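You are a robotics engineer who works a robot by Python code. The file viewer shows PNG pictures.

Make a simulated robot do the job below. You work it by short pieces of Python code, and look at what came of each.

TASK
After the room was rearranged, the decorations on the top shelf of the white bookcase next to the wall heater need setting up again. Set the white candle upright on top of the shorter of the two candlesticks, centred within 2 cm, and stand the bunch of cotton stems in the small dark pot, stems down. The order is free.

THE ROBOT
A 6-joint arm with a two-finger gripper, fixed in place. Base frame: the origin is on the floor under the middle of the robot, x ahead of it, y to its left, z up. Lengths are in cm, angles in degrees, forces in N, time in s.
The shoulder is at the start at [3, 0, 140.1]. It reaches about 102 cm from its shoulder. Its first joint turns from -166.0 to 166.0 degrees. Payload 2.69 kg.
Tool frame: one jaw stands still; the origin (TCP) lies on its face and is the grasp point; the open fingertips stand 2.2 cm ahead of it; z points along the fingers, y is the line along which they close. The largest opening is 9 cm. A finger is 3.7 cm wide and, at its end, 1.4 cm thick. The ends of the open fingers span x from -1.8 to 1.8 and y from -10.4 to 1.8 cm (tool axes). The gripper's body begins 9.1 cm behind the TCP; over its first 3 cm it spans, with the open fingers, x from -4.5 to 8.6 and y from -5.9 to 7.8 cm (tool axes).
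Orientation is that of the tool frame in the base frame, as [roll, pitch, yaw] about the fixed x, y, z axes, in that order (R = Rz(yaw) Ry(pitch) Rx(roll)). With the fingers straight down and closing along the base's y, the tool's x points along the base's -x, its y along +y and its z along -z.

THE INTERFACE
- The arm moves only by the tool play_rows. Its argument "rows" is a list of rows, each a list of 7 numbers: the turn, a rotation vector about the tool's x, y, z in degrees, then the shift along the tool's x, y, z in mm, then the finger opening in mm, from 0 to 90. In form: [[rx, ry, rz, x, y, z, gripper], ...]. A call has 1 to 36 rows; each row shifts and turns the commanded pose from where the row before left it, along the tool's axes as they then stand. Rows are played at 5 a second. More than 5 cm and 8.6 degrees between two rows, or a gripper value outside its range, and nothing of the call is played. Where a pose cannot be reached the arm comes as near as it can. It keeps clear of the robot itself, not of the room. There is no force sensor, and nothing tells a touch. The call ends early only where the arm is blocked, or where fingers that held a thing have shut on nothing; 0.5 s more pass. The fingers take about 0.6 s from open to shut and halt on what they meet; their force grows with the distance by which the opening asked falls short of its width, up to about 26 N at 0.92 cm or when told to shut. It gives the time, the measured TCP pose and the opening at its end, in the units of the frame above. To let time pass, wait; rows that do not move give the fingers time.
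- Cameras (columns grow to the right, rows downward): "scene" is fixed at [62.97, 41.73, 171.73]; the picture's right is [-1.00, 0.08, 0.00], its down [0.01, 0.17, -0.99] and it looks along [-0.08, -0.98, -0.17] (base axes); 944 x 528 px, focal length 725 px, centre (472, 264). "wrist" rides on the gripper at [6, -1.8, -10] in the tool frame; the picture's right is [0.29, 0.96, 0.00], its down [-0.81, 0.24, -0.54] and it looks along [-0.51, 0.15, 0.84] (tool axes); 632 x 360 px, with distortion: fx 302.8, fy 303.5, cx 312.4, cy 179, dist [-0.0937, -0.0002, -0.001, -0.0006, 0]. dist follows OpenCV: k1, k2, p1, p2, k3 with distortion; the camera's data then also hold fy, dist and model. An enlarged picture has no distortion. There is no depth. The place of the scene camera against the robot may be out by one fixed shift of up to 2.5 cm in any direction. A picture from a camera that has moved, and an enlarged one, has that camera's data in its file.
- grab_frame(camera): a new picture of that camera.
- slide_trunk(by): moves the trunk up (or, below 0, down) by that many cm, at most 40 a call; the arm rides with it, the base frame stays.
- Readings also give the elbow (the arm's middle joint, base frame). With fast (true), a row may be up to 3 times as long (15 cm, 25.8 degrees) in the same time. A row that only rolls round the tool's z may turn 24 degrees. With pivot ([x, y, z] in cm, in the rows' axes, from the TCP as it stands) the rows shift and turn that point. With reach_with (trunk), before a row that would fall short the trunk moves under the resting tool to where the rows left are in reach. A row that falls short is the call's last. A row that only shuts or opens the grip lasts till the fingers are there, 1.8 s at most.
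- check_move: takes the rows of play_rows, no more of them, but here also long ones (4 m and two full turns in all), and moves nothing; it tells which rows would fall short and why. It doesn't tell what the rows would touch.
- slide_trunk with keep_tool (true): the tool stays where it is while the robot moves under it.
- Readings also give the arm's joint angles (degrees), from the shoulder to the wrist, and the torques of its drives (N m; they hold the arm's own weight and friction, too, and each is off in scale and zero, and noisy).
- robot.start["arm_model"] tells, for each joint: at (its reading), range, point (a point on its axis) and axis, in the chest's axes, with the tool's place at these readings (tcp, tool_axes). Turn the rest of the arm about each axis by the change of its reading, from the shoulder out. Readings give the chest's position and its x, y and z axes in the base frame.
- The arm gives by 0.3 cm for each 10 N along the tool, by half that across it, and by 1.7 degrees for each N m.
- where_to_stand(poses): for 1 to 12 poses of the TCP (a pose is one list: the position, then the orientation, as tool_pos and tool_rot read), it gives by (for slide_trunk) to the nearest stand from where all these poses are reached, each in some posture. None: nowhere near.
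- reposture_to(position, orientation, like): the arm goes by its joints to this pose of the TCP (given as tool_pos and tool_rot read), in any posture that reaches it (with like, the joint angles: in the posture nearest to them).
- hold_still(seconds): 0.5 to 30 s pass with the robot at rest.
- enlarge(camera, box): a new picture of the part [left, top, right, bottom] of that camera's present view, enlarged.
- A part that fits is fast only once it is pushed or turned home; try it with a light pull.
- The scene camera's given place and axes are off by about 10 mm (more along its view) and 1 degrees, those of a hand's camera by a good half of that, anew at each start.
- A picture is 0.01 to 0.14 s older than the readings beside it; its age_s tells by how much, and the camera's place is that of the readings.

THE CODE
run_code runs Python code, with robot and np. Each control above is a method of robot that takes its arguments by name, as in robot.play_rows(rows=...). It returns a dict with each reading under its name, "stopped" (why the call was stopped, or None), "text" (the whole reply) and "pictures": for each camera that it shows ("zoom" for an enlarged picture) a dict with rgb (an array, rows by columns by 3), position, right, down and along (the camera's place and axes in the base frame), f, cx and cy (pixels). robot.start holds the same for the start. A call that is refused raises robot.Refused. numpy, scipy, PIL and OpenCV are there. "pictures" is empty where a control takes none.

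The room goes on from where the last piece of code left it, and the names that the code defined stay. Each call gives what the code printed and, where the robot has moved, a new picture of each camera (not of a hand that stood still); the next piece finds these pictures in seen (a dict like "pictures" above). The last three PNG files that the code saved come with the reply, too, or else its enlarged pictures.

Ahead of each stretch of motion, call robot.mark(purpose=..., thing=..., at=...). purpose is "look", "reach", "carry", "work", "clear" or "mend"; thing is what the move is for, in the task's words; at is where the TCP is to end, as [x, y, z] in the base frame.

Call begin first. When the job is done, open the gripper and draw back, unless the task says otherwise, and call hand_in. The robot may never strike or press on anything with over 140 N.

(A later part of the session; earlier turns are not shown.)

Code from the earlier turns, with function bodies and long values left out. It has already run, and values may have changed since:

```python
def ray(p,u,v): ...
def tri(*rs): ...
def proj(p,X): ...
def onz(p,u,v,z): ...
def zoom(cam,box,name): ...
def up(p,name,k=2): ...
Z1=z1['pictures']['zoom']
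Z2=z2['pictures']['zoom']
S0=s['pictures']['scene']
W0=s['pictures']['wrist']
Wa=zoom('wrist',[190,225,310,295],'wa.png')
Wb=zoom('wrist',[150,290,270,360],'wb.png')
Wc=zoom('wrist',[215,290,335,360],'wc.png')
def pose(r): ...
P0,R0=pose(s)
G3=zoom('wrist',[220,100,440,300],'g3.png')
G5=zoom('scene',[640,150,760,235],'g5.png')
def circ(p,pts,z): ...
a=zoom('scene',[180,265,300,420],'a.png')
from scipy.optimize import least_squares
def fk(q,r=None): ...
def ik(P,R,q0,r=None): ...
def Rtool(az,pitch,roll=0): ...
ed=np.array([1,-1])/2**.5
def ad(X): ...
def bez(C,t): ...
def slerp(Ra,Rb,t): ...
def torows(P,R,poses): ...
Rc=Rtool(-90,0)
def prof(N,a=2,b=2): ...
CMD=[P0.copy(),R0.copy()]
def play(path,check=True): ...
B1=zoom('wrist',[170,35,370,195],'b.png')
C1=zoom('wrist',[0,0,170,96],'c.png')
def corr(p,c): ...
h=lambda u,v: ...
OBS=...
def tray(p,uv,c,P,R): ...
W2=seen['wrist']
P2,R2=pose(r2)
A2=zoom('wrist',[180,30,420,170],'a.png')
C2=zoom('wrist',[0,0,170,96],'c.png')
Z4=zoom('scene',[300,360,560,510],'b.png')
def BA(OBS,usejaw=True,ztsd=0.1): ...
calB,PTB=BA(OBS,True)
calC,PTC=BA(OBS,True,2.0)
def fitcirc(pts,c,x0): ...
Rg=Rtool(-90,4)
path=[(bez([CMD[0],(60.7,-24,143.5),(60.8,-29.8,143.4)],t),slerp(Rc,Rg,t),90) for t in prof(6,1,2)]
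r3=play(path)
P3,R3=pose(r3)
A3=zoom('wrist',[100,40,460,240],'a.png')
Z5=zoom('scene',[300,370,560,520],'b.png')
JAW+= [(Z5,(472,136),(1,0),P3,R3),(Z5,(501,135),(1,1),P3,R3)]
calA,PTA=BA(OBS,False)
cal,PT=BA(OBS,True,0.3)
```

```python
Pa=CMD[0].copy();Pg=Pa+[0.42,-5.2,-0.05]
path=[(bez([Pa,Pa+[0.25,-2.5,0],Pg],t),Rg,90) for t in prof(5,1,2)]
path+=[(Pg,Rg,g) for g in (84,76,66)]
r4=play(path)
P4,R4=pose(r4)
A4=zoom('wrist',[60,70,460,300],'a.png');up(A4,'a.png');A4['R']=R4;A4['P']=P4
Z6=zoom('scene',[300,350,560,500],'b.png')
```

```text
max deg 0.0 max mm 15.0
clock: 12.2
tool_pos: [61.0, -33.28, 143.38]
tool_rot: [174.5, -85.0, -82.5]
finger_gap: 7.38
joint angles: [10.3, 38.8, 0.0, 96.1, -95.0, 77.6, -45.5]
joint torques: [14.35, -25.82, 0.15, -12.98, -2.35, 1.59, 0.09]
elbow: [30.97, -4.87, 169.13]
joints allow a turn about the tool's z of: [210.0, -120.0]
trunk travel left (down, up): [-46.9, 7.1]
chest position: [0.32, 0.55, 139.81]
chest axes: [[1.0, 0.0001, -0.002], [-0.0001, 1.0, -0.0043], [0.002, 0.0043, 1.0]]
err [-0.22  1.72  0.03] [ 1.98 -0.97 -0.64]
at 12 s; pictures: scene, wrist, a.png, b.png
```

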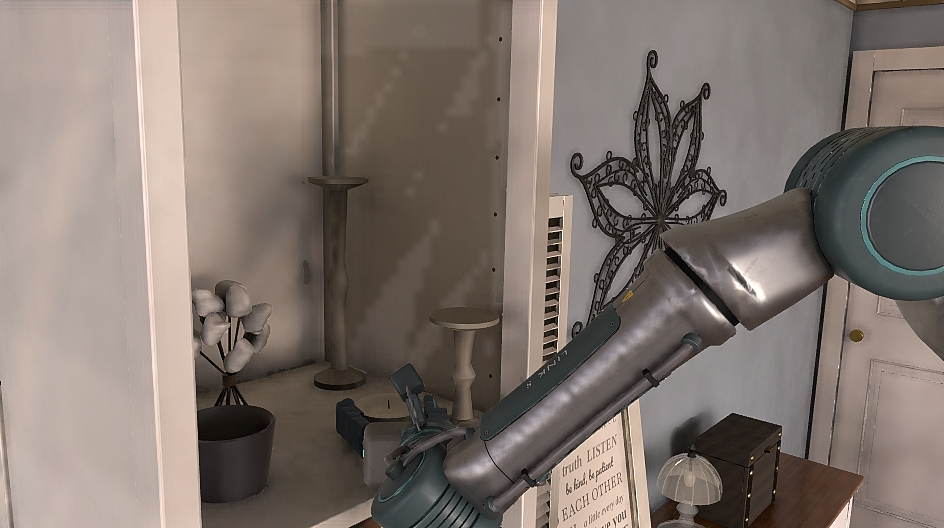

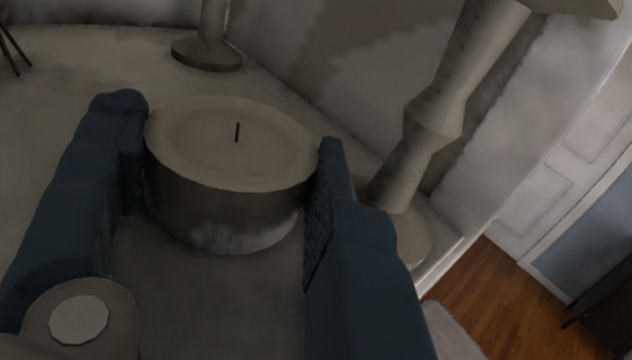

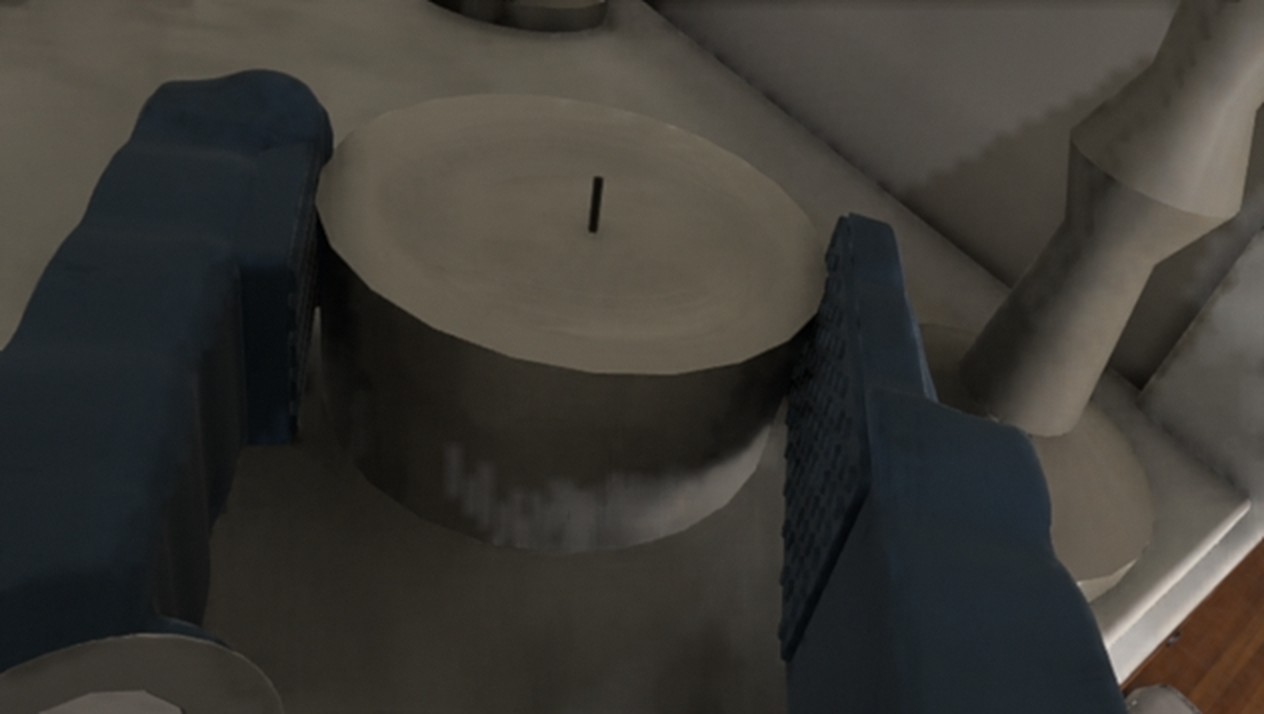

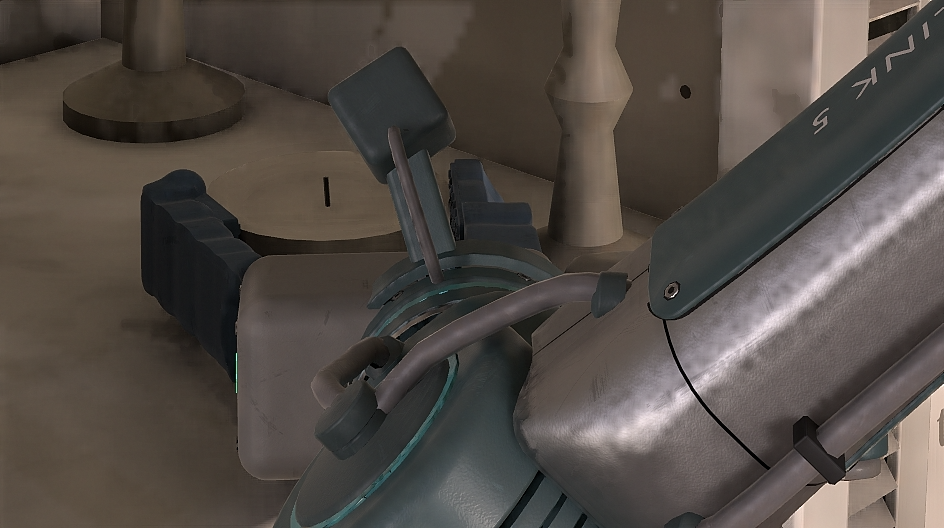

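```python
def rimfit(p,L,c,r=3.78,x0=(1,-3.8,1,0,0),free=True):
    rs=[tray(p,uv,c,p['P'],p['R']) for uv in L]
    def f(x):
        n=np.array([1,x[3],x[4]]);n/=np.linalg.norm(n)
        return np.r_[[np.linalg.norm(o+d*((x[:3]-o)@n)/(d@n)-x[:3])-r for o,d in rs],(x[3:]-x0[3:])*(0.01 if free else 100)]
    o=least_squares(f,x0);return o.x,np.abs(o.fun).max().round(2)
robot.mark(purpose='carry',thing='white candle',at=[53.2,-34.0,156.9])
Pa=CMD[0].copy()
path=[(Pa+[0,0.8,0],Rg,60),(Pa+[0,1.6,0.05],Rg,60),(Pa+[0.1,2.0,0.7],Rg,60),(Pa+[0.5,2.6,2.0],Rg,60),(Pa+[1.0,3.2,3.2],Rg,60)]
r5=play(path,False)
P5,R5=pose(r5)
A5=zoom('wrist',[60,70,460,300],'a.png');up(A5,'a.png');A5['R']=R5;A5['P']=P5
Z7=zoom('scene',[300,330,560,480],'b.png')
L4=[h(316,200),h(350,135),h(430,101),h(520,94),h(670,124),h(780,187),h(815,310),h(740,364),h(630,375),h(510,356),h(370,285)]
print(rimfit(A4,L4,cal))
```

```text
max deg 0.0 max mm 14.9
clock: 13.7
tool_pos: [62.13, -31.5, 146.64]
tool_rot: [176.6, -86.0, -86.8]
finger_gap: 7.38
joint angles: [7.5, 37.7, 0.0, 92.5, -91.8, 81.7, -49.9]
joint torques: [0.47, -26.77, -0.5, -9.39, -1.58, 1.41, 0.03]
elbow: [30.63, -3.55, 169.7]
joints allow a turn about the tool's z of: [220.0, -120.0]
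trunk travel left (down, up): [-46.9, 7.1]
chest position: [0.42, -0.14, 139.87]
chest axes: [[1.0, 0.0, -0.0036], [0.0, 1.0, 0.0006], [0.0036, -0.0006, 1.0]]
err [-0.09  0.3   0.09] [-0.21  0.01 -0.22]
(array([ 0.88, -3.95,  1.6 ,  0.01, -0.08]), np.float64(0.03))
at 14 s; pictures: scene, wrist, a.png, b.png
```

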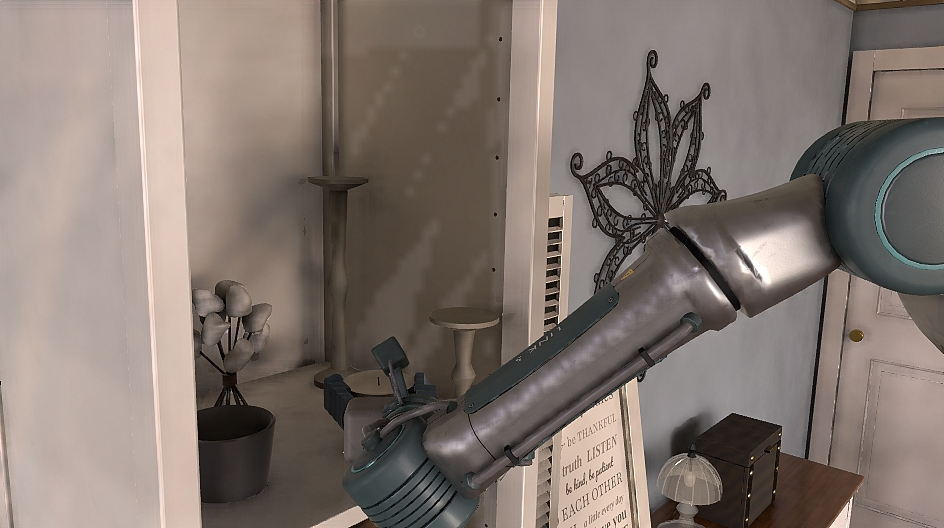

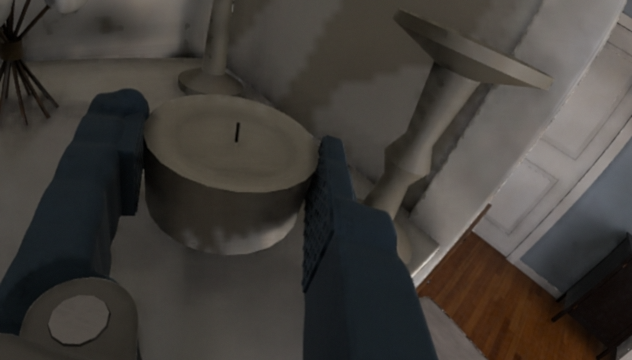

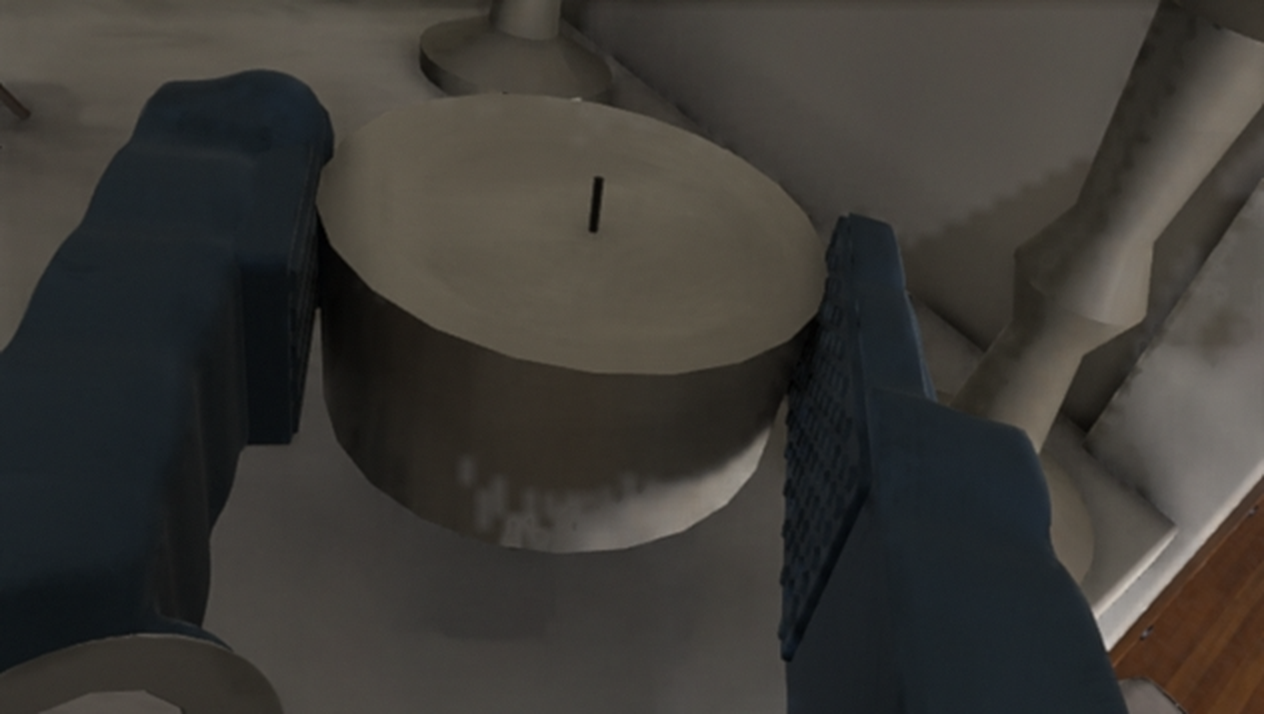

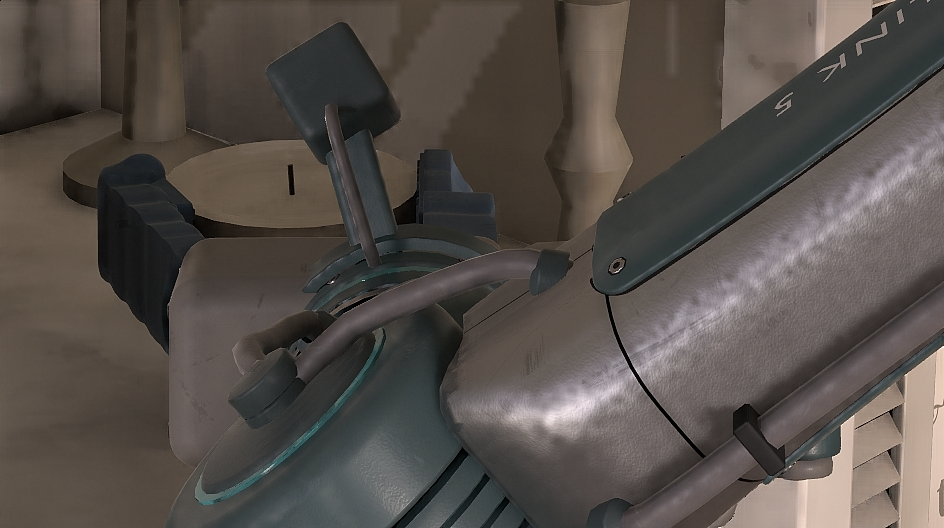

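```python
bias=np.array([-0.1,0.33,0.03])   # measured minus my commanded
Rp=Rtool(-90,5)
cb_tool=R4.T@(np.array([64.95,-34.9,140.32])-P4);print('candle bottom in tool',cb_tool)
plate=np.array([56.82,-35.6,153.9])
Pplace=plate-Rp@cb_tool;print(Pplace)
Pov=Pplace+[0,0,1.0]-bias
Pa=CMD[0].copy()
path=[(bez([Pa,(63.5,-29.5,153),(64,-29,161),(57,-32.8,159.5),Pov],t),slerp(Rg,Rp,t),60) for t in prof(12,1,2)]
for p,r,g in path:
    p=p+bias;c=p+r@cb_tool;f=p+r@[-1.6,1.4,2.3]
    print(p,'candle',np.linalg.norm(c[:2]-plate[:2]).round(1),(c[2]-plate[2]).round(1),'finger',np.linalg.norm(f[:2]-plate[:2]).round(1),(f[2]-plate[2]).round(1))
ok=all((np.linalg.norm((p+bias+r@cb_tool-plate)[:2])>8.5 or (p+r@cb_tool-plate)[2]>0.8) and (np.linalg.norm((p+bias+r@[-1.6,1.4,2.3]-plate)[:2])>4.4 or (p+r@[-1.6,1.4,2.3]-plate)[2]>0.8) for p,r,g in path)
print(ok)
if ok:
    robot.mark(purpose='carry',thing='white candle',at=[float(v) for v in Pplace.round(1)])
    r6=play(path)
    P6,R6=pose(r6)
    A6=zoom('wrist',[60,70,460,300],'a.png');up(A6,'a.png');A6['R']=R6;A6['P']=P6
    Z8=zoom('scene',[360,240,600,375],'b.png')
```

```text
candle bottom in tool [-2.86 -3.92  2.01]
[ 52.9  -33.84 156.93]
[ 62.35 -31.06 147.82] candle 9.8 -9.1 finger 4.8 -7.8
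[ 62.68 -30.4  150.34] candle 10.4 -6.6 finger 5.4 -5.3
[ 62.77 -30.   152.72] candle 10.6 -4.2 finger 5.7 -2.9
[ 62.52 -29.86 154.83] candle 10.4 -2.1 finger 5.6 -0.8
[ 61.92 -29.99 156.56] candle 9.8 -0.4 finger 5.1 0.9
[ 60.95 -30.36 157.83] candle 8.8 0.9 finger 4.1 2.2
[ 59.65 -30.93 158.63] candle 7.3 1.7 finger 2.9 3.0
[ 58.08 -31.65 158.97] candle 5.6 2.0 finger 1.8 3.3
[ 56.33 -32.44 158.89] candle 3.7 2.0 finger 2.1 3.2
[ 54.55 -33.21 158.5 ] candle 1.8 1.6 finger 3.7 2.8
[ 53.43 -33.65 158.13] candle 0.6 1.2 finger 4.8 2.4
[ 52.9  -33.84 157.93] candle 0.0 1.0 finger 5.3 2.2
True
max deg 0.1 max mm 26.2
clock: 16.4
tool_pos: [52.79, -34.05, 157.94]
tool_rot: [178.9, -85.2, -89.0]
finger_gap: 7.38
joint angles: [11.7, 19.0, 0.0, 103.9, -92.2, 77.8, -57.3]
joint torques: [0.65, -19.69, -0.41, -10.89, -1.52, 1.13, 0.05]
elbow: [19.88, -3.47, 177.34]
joints allow a turn about the tool's z of: [230.0, -110.0]
trunk travel left (down, up): [-46.9, 7.1]
chest position: [0.41, -0.09, 139.88]
chest axes: [[1.0, 0.0, -0.0027], [0.0, 1.0, 0.0008], [0.0027, -0.0008, 1.0]]
err [-0.21  0.12  0.04] [-0.1   0.2  -0.08]
at 16 s; pictures: scene, wrist, a.png, b.png
```

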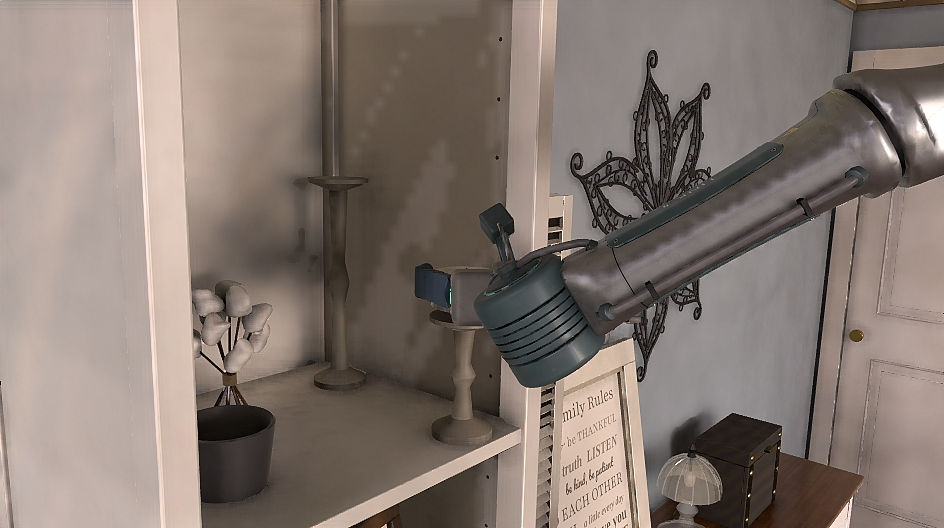

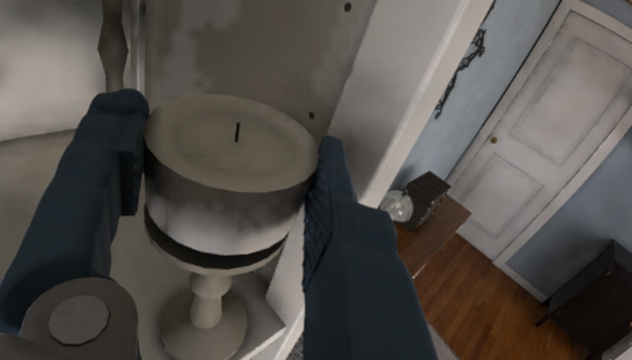

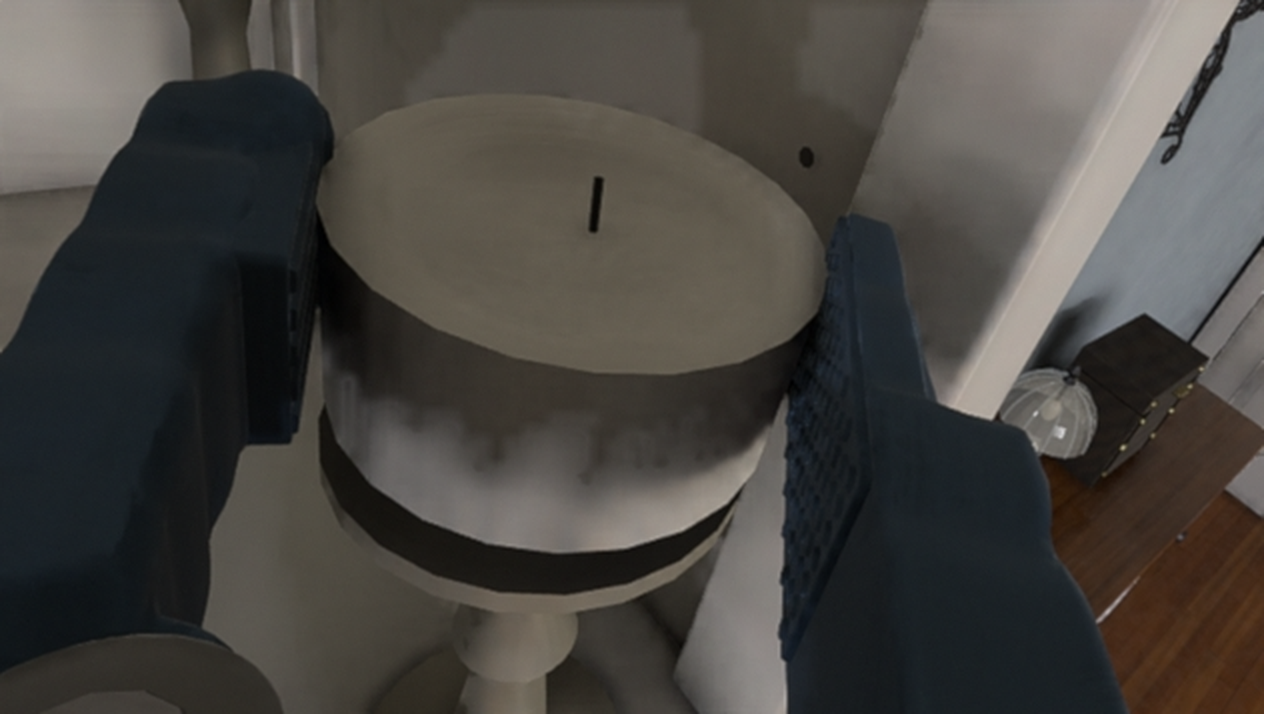

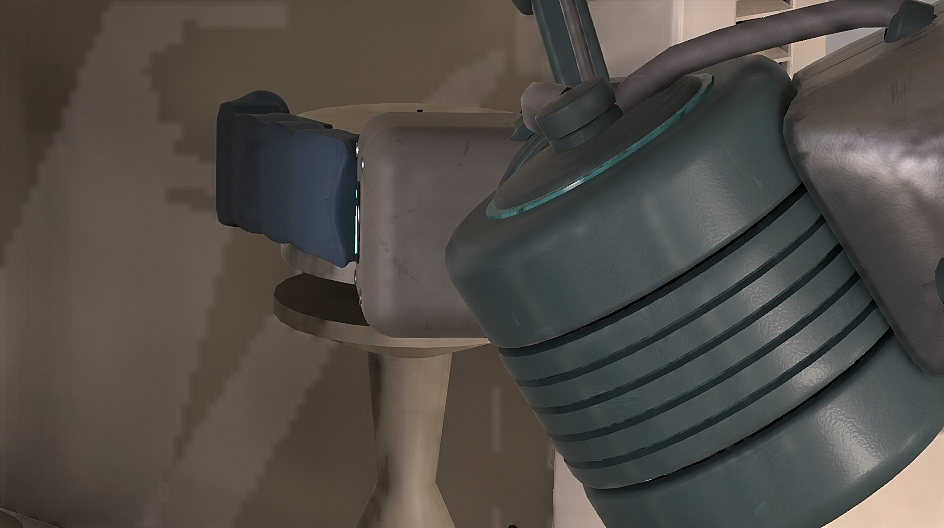

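```python
Lp=[h(321,462),h(345,508),h(400,556),h(470,585),h(560,595),h(640,577),h(705,542)]
Lb=[h(328,425),h(360,474),h(420,519),h(490,544),h(570,553),h(640,543),h(720,506)]
def ctr(p,L,z,r):
    X=np.array([onz(corr(p,cal),*uv,z)[:2] for uv in L])
    o=least_squares(lambda c:np.linalg.norm(X-c,axis=1)-r,X.mean(0)+[0,-3]);return o.x,np.abs(o.fun).max()
cb=P6+R6@cb_tool
cp,e1=ctr(A6,Lp,153.9,3.79);cc,e2=ctr(A6,Lb,cb[2],3.79);print(cp,e1,cc,e2,cb)
dxy=cp-cc;print(dxy)
if np.linalg.norm(dxy)<0.8:
    Pa=CMD[0].copy();Pd=Pa+np.r_[dxy,-1.08]
    path=[(Pa+np.r_[dxy*0.7,-0.4],Rp,60),(Pa+np.r_[dxy,-0.8],Rp,60),(Pd,Rp,60)]
    r7=play(path,False)
    P7,R7=pose(r7)
    A7=zoom('wrist',[60,70,460,300],'a.png');up(A7,'a.png');A7['R']=R7;A7['P']=P7
    Z9=zoom('scene',[400,260,520,340],'b.png')
```

```text
[ 56.81 -35.54] 0.023957289970975015 [ 56.72 -35.59] 0.012229084674699298 [ 56.7  -35.82 154.91]
[0.09 0.05]
max deg 0.0 max mm 4.1
clock: 17.3
tool_pos: [52.99, -33.97, 156.75]
tool_rot: [179.0, -85.2, -89.3]
finger_gap: 7.38
joint angles: [11.6, 19.9, 0.0, 104.4, -92.4, 78.0, -55.9]
joint torques: [0.36, -20.31, -0.27, -10.94, -1.54, 1.07, 0.02]
elbow: [20.31, -3.59, 176.91]
joints allow a turn about the tool's z of: [220.0, -110.0]
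trunk travel left (down, up): [-46.9, 7.1]
chest position: [0.44, -0.09, 139.89]
chest axes: [[1.0, 0.0, -0.0029], [0.0, 1.0, 0.0008], [0.0029, -0.0008, 1.0]]
err [-0.1   0.15 -0.07] [-0.3   0.2  -0.06]
at 17 s; pictures: scene, wrist, a.png, b.png
```

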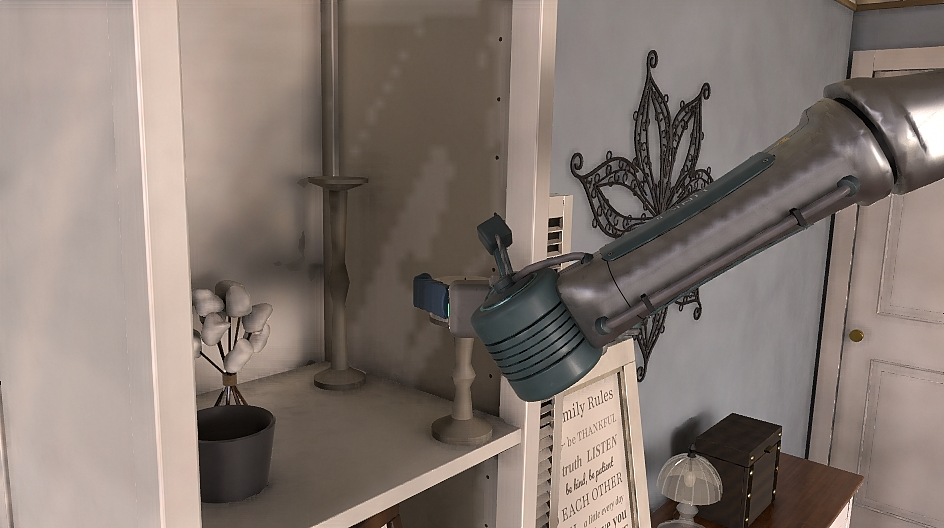

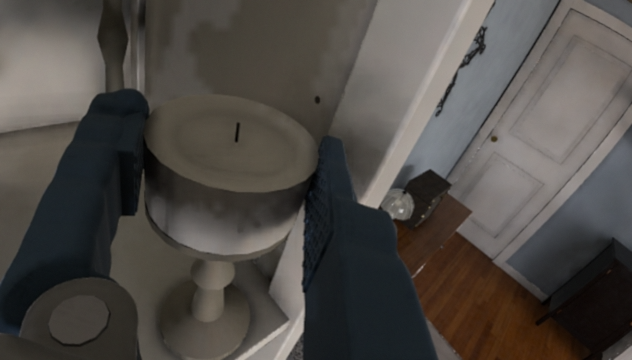

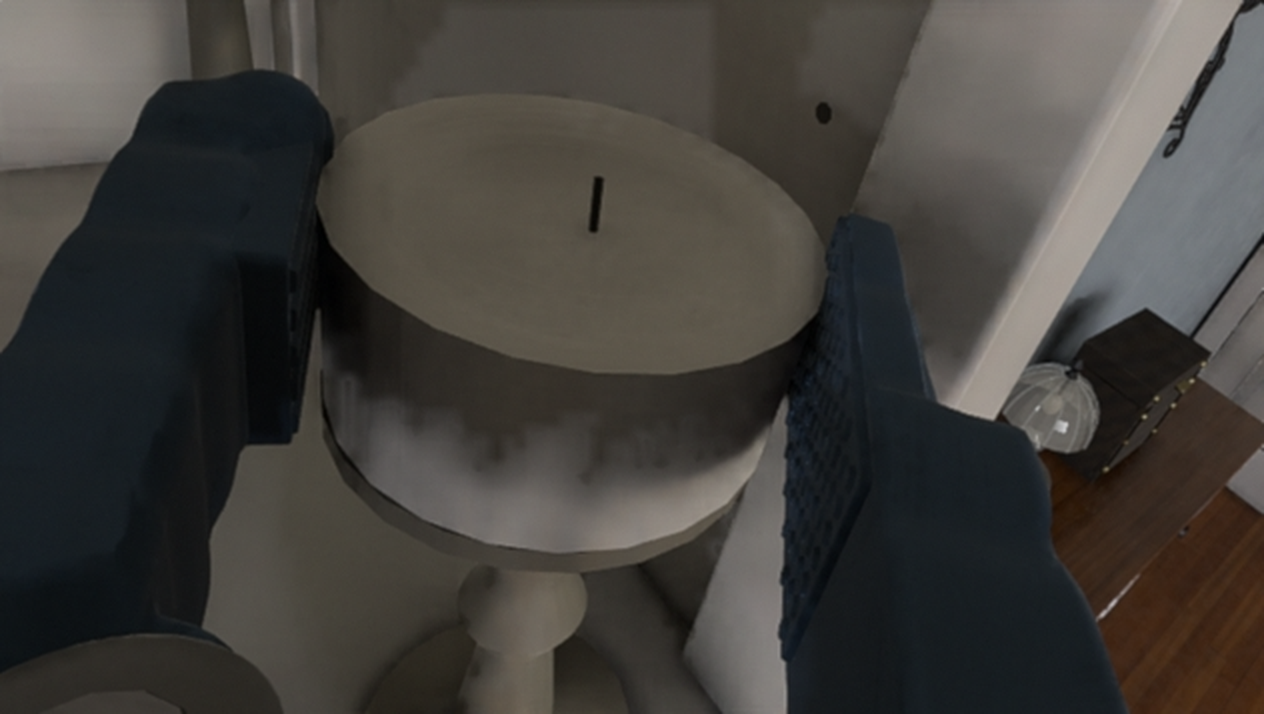

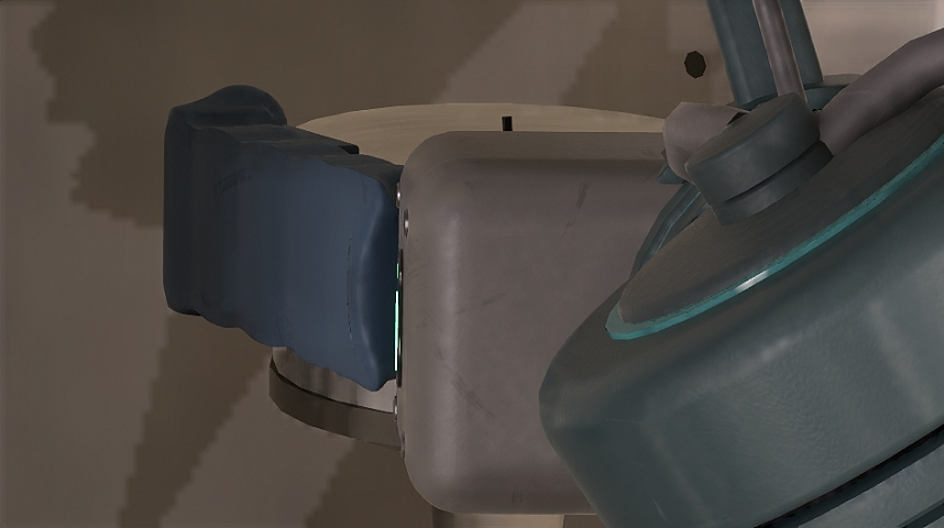

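```python
BO={'B1':((360,128),(500,45)),'B2':((438,92),(745,55)),'B3':((468,124),(690,100)),'B4':((385,218),(515,200)),'B5':((380,182),(640,190)),'B6':((528,180),(830,240)),'B7':((538,248),(882,362)),'B8':((467,308),(655,388)),'B9':((300,268),(470,278))}
BP={}
for n,(u,w) in BO.items():
    X,e=tri(ray(corr(a,cal),*u),ray(corr(C1,cal),*h(*w)));BP[n]=X;print(n,X,X-PT['tie'],e)
print('pot',fitcirc([(Z1,[(311,313),(385,302),(463,330),(420,360),(340,373)]),(Wc,[(193,212),(305,149),(421,215),(310,279)]),(C2,[h(514,175),h(350,207),h(100,193),h(400,92),h(200,15)]),(C1,[h(150,586),h(400,610),h(520,645)])],cal,[80,-24,146,4.5]))
print('pot bot',fitcirc([(Z1,[(320,493),(360,494),(410,484),(446,460)]),(Wc,[(243,57),(280,33),(325,26),(380,42),(406,66)])],cal,[80,-24,140,4]))
for uv in [(540,358),(548,388),(637,423),(767,445),(864,444),(891,425),(625,356)]:
    X=onz(corr(C2,cal),*h(*uv),140.2);print(X,X-PT['tie'])
O=np.array([50.09,-36.85])
for n,p,uv in [('edge',Z2,(305,527)),('edge2',S0,(312,527)),('back corner',Z2,(172,195)),('back',Z2,(0,240)),('back',C2,h(520,252)),('back',C2,h(1260,366)),('far side',Wc,(455,196)),('far side',Wc,(65,314)),('tall',Z2,(208,245))]:
    X=onz(corr(p,cal),*uv,140.3);print(n,X,ad(X))
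for uv in [(178,0),(202,527),(133,0),(160,527)]:
    o,d=ray(corr(S0,cal),*uv);t=(-0.5-(o[:2]-O)@ed)/(d[:2]@ed);print('left frame',o+t*d,ad(o+t*d))
print(ad(PT['tie']))
```

```text
B1 [ 84.95 -38.76 154.43] [1.81 1.18 9.17] [0.05, 0.05]
B2 [ 83.75 -44.07 154.7 ] [ 0.6  -4.13  9.44] [0.19, 0.19]
B3 [ 81.63 -39.08 154.49] [-1.52  0.85  9.22] [0.06, 0.06]
B4 [ 83.76 -36.88 151.98] [0.61 3.06 6.72] [0.02, 0.02]
B5 [ 85.53 -42.81 151.6 ] [ 2.38 -2.88  6.34] [0.05, 0.05]
B6 [ 80.14 -40.77 152.22] [-3.01 -0.83  6.96] [0.03, 0.03]
B7 [ 80.26 -42.52 149.41] [-2.89 -2.58  4.14] [0.0, 0.0]
B8 [ 81.17 -36.27 149.22] [-1.98  3.66  3.96] [0.0, 0.0]
B9 [ 87.44 -40.02 149.34] [ 4.3  -0.08  4.08] [0.1, 0.1]
pot (array([ 79.52, -24.27, 146.56,   4.48]), np.float64(0.35))
pot bot (array([ 79.64, -24.12, 140.52,   3.72]), np.float64(0.06))
[ 86.7  -40.64 140.2 ] [ 3.56 -0.7  -5.06]
[ 85.53 -39.19 140.2 ] [ 2.38  0.74 -5.06]
[ 83.79 -38.72 140.2 ] [ 0.65  1.21 -5.06]
[ 82.19 -39.52 140.2 ] [-0.96  0.42 -5.06]
[ 81.48 -41.12 140.2 ] [-1.66 -1.19 -5.06]
[ 81.92 -42.73 140.2 ] [-1.23 -2.8  -5.06]
[ 86.34 -42.17 140.2 ] [ 3.19 -2.23 -5.06]
edge [ 65.22 -20.91 140.3 ] [[ 21.97  -0.57 140.3 ]]
edge2 [ 70.75 -16.43 140.3 ] [[ 29.04   0.17 140.3 ]]
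back corner [ 75.23 -62.06 140.3 ] [[ -0.05  35.6  140.3 ]]
back [ 83.72 -53.99 140.3 ] [[ 11.66  35.9  140.3 ]]
back [ 91.36 -46.6  140.3 ] [[ 22.28  36.08 140.3 ]]
back [ 80.45 -57.1  140.3 ] [[  7.15  35.79 140.3 ]]
far side [ 86.78 -16.24 140.3 ] [[ 40.52  11.37 140.3 ]]
far side [102.51 -32.33 140.3 ] [[ 40.27  33.87 140.3 ]]
tall [ 72.14 -52.95 140.3 ] [[  4.2   26.98 140.3 ]]
left frame [ 77.36  -8.87 181.23] [[ 39.07  -0.5  181.23]]
left frame [ 77.44  -8.79 144.87] [[ 39.18  -0.5  144.87]]
left frame [ 79.4   -6.83 180.81] [[ 41.95  -0.5  180.81]]
left frame [ 79.59  -6.64 146.16] [[ 42.22  -0.5  146.16]]
[[ 21.19  25.56 145.26]]
at 17 s; pictures: none, as the robot has not moved
```

```python
def camat(p,r):
    cam=dict(W0);Rcam=r@R0.T
    cam.update(position=p+r@np.array([6,-1.8,-10]),right=Rcam@W0['right'],down=Rcam@W0['down'],along=Rcam@W0['along'],R=r,P=p)
    return corr(cam,cal)
T=np.array([[83.2,-39.9,156.5],[83.2,-39.9,140.3],BP['B8'],BP['B9'],BP['B7'],[79.6,-24.2,146.6],[79.6,-24.2,141]])
for p,az,pi in [((70,-27,156),-45,15),((71,-26,156),-50,12),((72,-26,156),-52,12),((72,-27,155.5),-50,12)]:
    r=Rtool(az,pi);print(p,az,pi,proj(camat(np.array(p,float),r),T).round(0).tolist(), ik(np.array(p,float),r,r7['joint angles'],r7))
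for p,az,pi in [((80,-37,149.3),-55,20),((76.5,-21.5,157),-55,20),((76.5,-21.5,149.8),-55,20),((82,-43,155),-30,30),((78.5,-27,162),-30,30)]:
    q,e=ik(np.array(p,float),Rtool(az,pi),[5,30,0,90,-90,45,-60],r7);print(p,q,e,ad(fk(q,r7)[2][[3,5]]).round(0).tolist())
```

```text
(70, -27, 156) -45 15 [[329.0, 23.0], [287.0, 155.0], [291.0, 113.0], [283.0, 70.0], [344.0, 104.0], [169.0, 191.0], [173.0, 230.0]] (array([  12.12,   19.09,    0.  ,  100.02, -107.9 ,   33.43,  -59.29]), np.float64(4.4252235198697113e-14))
(71, -26, 156) -50 12 [[324.0, 33.0], [283.0, 164.0], [290.0, 122.0], [276.0, 80.0], [339.0, 111.0], [177.0, 208.0], [179.0, 249.0]] (array([   8.9 ,   22.07,    0.  ,   97.49, -105.93,   41.96,  -58.67]), np.float64(2.951615210382128e-14))
(72, -26, 156) -52 12 [[325.0, 36.0], [283.0, 168.0], [292.0, 127.0], [276.0, 83.0], [340.0, 114.0], [181.0, 220.0], [183.0, 259.0]] (array([   8.11,   24.07,    0.  ,   94.36, -102.75,   44.05,  -61.16]), np.float64(4.340889655485175e-14))
(72, -27, 155.5) -50 12 [[326.0, 33.0], [283.0, 169.0], [291.0, 127.0], [276.0, 82.0], [342.0, 115.0], [171.0, 220.0], [174.0, 260.0]] (array([   9.77,   23.84,    0.  ,   95.56, -106.42,   41.19,  -58.59]), np.float64(2.909715798954345e-14))
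(80, -37, 149.3) [ 16.37  42.36   0.    68.66 -84.61  36.09 -81.31] 3.4307337902289635e-09 [[8.0, -33.0, 167.0], [25.0, -1.0, 157.0]]
(76.5, -21.5, 157) [  3.11  29.97   0.    78.16 -78.98  48.87 -82.89] 7.75791098323168e-13 [[9.0, -42.0, 173.0], [33.0, -14.0, 165.0]]
(76.5, -21.5, 149.8) [  3.1   33.1    0.    84.35 -87.25  47.75 -70.49] 9.857357406543677e-10 [[10.0, -40.0, 172.0], [33.0, -14.0, 158.0]]
(82, -43, 155) [  28.31   45.09    0.     49.14 -183.32  -25.76    3.9 ] 2.2591919099183918e-10 [[2.0, -29.0, 166.0], [13.0, 7.0, 167.0]]
(78.5, -27, 162) [  16.31   27.32    0.     69.02  -26.92   26.87 -148.64] 1.182962341104132e-09 [[4.0, -40.0, 174.0], [22.0, -7.0, 174.0]]
at 17 s; pictures: none, as the robot has not moved
```

```python
Pa=CMD[0].copy()
robot.mark(purpose='clear',thing='white candle',at=[53.0,-28.5,157.2])
path=[(Pa,Rp,78),(Pa+[-0.1,0,0],Rp,90),(Pa+[-0.35,0.4,0],Rp,90),(Pa+[-0.45,1.8,0.05],Rp,90),(Pa+[-0.4,3.8,0.15],Rp,90),(Pa+[0,5.8,0.3],Rp,90)]
r8=play(path,False)
Pa=CMD[0].copy();Rq=Rtool(-57,12)
robot.mark(purpose='reach',thing='bunch of cotton stems',at=[80.0,-37.5,150.0])
path=[(bez([Pa,(56,-23,157.8),(65,-21,157.5),(71,-29,155.5)],t),slerp(Rp,Rq,t),90) for t in prof(10,1,2)]
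print([round(float(np.linalg.norm((p+r@[0,1.2,2.3]-plate)[:2])),1) for p,r,g in path])
r9=play(path)
P9,R9=pose(r9)
A9=zoom('wrist',[150,0,430,190],'a.png');up(A9,'a.png');A9['R']=R9;A9['P']=P9
B9=zoom('wrist',[40,130,280,300],'b.png');up(B9,'b.png');B9['R']=R9;B9['P']=P9
```

```text
max deg 0.0 max mm 20.5
clock: 20.0
tool_pos: [53.04, -28.19, 157.31]
tool_rot: [177.0, -85.0, -86.9]
finger_gap: 8.99
joint angles: [4.9, 18.5, 0.0, 105.8, -88.8, 83.1, -56.1]
joint torques: [1.05, -19.21, -0.78, -10.02, -1.41, 0.88, -0.01]
elbow: [19.5, -1.27, 177.08]
joints allow a turn about the tool's z of: [220.0, -110.0]
trunk travel left (down, up): [-46.9, 7.1]
chest position: [0.42, -0.05, 139.89]
chest axes: [[1.0, 0.0, -0.0027], [0.0, 1.0, 0.0005], [0.0027, -0.0005, 1.0]]
err [-0.05  0.13  0.19] [ 0.09  0.01 -0.27]
[7.2, 7.8, 8.5, 9.4, 10.3, 11.3, 12.4, 13.6, 14.5, 15.0]
max deg 4.0 max mm 29.5
clock: 22.4
tool_pos: [71.01, -28.69, 155.43]
tool_rot: [179.9, -78.1, -57.0]
finger_gap: 8.96
joint angles: [9.4, 24.9, 0.0, 93.6, -100.5, 47.4, -61.8]
joint torques: [0.75, -22.81, -0.45, -11.14, -0.95, 0.66, 0.02]
elbow: [23.49, -3.37, 175.05]
joints allow a turn about the tool's z of: [230.0, -110.0]
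trunk travel left (down, up): [-46.9, 7.1]
chest position: [0.45, -0.08, 139.91]
chest axes: [[1.0, 0.0001, -0.0035], [0.0, 1.0, 0.0007], [0.0035, -0.0007, 1.0]]
err [ 0.01  0.31 -0.07] [-0.1  0.1  0. ]
at 22 s; pictures: scene, wrist, a.png, b.png
```

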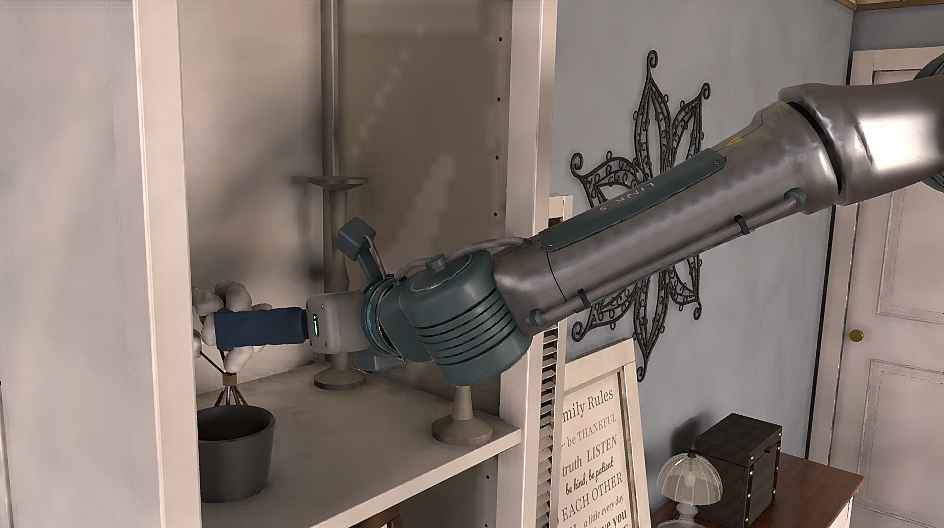

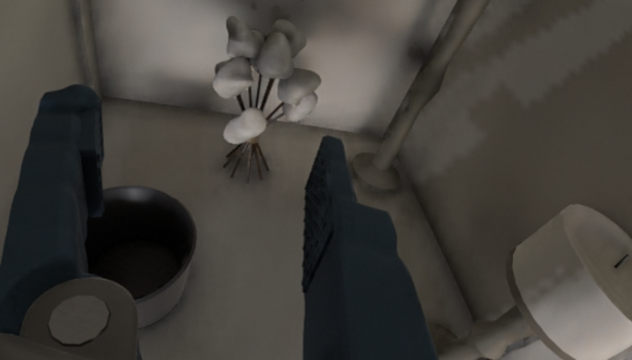

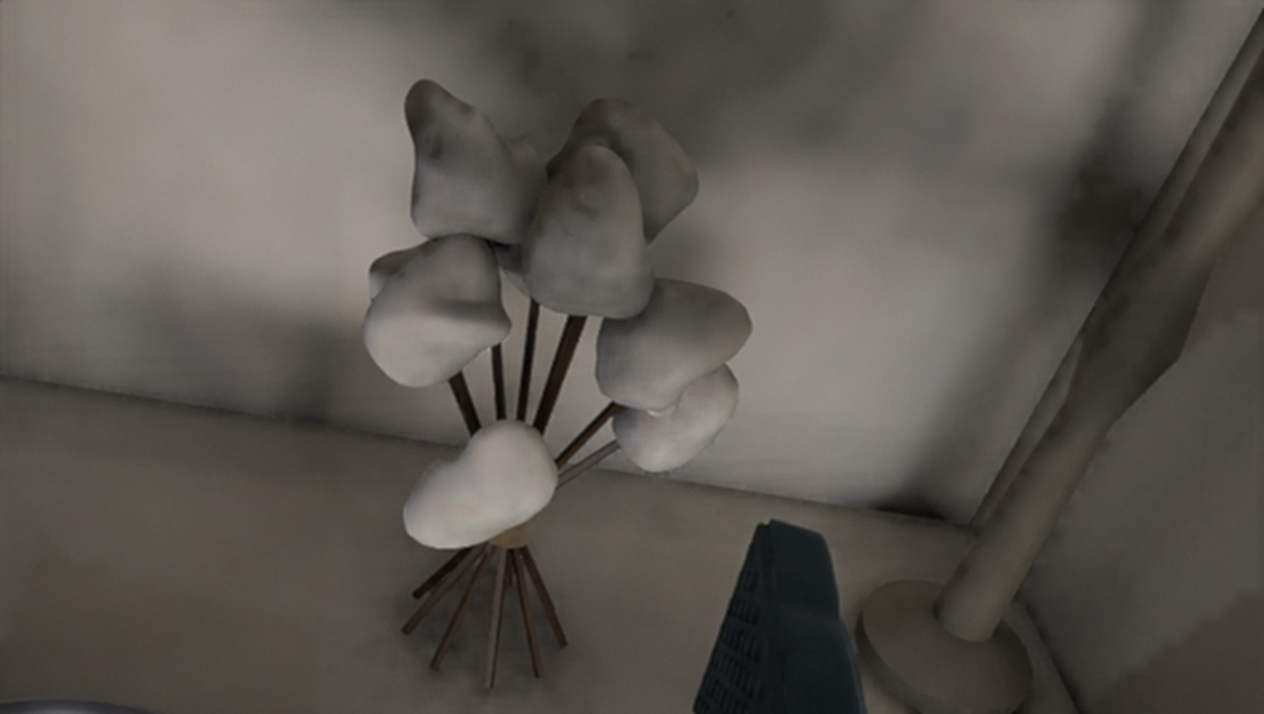

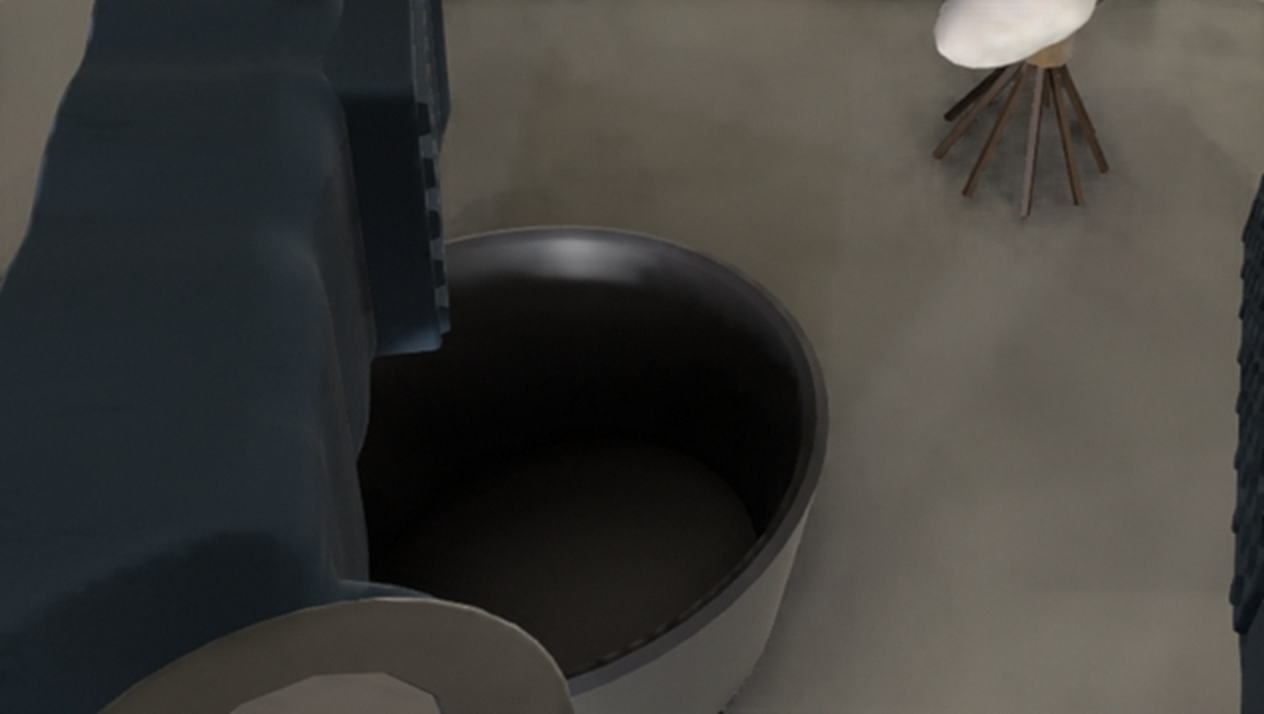

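```python
W9=seen['wrist']
pt=fitcirc([(Z1,[(311,313),(385,302),(463,330),(420,360),(340,373)]),(Wc,[(193,212),(305,149),(421,215),(310,279)]),(B9,[h(450,240),h(560,226),h(700,252),h(790,315),h(828,410),h(800,520),h(720,612),h(580,692)])],cal,[80,-24,146,4.5]);print('pot',pt)
for z in (140.5,141,141.5,142):
    print(z,[np.linalg.norm(onz(corr(B9,cal),*h(*uv),z)[:2]-pt[0][:2]).round(2) for uv in [(755,530),(735,490),(690,455),(620,440)]])
feet=[(416,596),(405,631),(433,668),(490,686),(540,677),(565,645)]
print('feet',fitcirc([(A9,[h(*u) for u in feet]),(C2,[h(*u) for u in [(540,358),(548,388),(637,423),(767,445),(864,444),(891,425),(625,356)]])],cal,[83,-40,140.5,2.5]))
B9o={'B1':(472,175),'B2':(625,168),'B3':(588,238),'B4':(437,310),'B6':(668,340),'B7':(678,415),'B8':(483,487)}
for n,u9 in B9o.items():
    u,w=BO[n];rs=[ray(corr(a,cal),*u),ray(corr(A9,cal),*h(*u9))]
    if n!='B2': rs.append(ray(corr(C1,cal),*h(*w)))
    X,e=tri(*rs);BP[n]=X;print(n,X,X-PT['tie'],e)
D9=zoom('wrist',[200,95,300,155],'a.png');up(D9,'a.png');D9['R']=R9;D9['P']=P9
up(Wb,'b.png')
im=(np.clip((B9['rgb']/255.)**0.45,0,1)*255).astype('uint8');up({'rgb':im},'c.png')
```

```text
pot (array([ 79.46, -24.02, 146.69,   4.34]), np.float64(0.38))
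140.5 [np.float64(3.06), np.float64(3.22), np.float64(3.41), np.float64(3.56)]
141 [np.float64(2.99), np.float64(3.06), np.float64(3.16), np.float64(3.25)]
141.5 [np.float64(2.94), np.float64(2.92), np.float64(2.92), np.float64(2.94)]
142 [np.float64(2.91), np.float64(2.8), np.float64(2.7), np.float64(2.64)]
feet (array([ 83.03, -39.41, 140.75,   2.44]), np.float64(0.23))
B1 [ 84.66 -37.98 154.55] [1.52 1.95 9.29] [0.13, 0.19, 0.24]
B2 [ 82.93 -40.74 155.21] [-0.22 -0.8   9.95] [0.04, 0.04]
B3 [ 81.39 -38.25 154.63] [-1.76  1.68  9.37] [0.11, 0.24, 0.27]
B4 [ 83.59 -36.3  152.14] [0.44 3.64 6.88] [0.02, 0.21, 0.23]
B6 [ 80.07 -40.31 152.33] [-3.08 -0.38  7.07] [0.05, 0.21, 0.18]
B7 [ 80.21 -42.09 149.52] [-2.94 -2.16  4.26] [0.04, 0.21, 0.17]
B8 [ 80.92 -35.55 149.42] [-2.22  4.39  4.15] [0.07, 0.17, 0.22]
at 22 s; pictures: a.png, b.png, c.png
```

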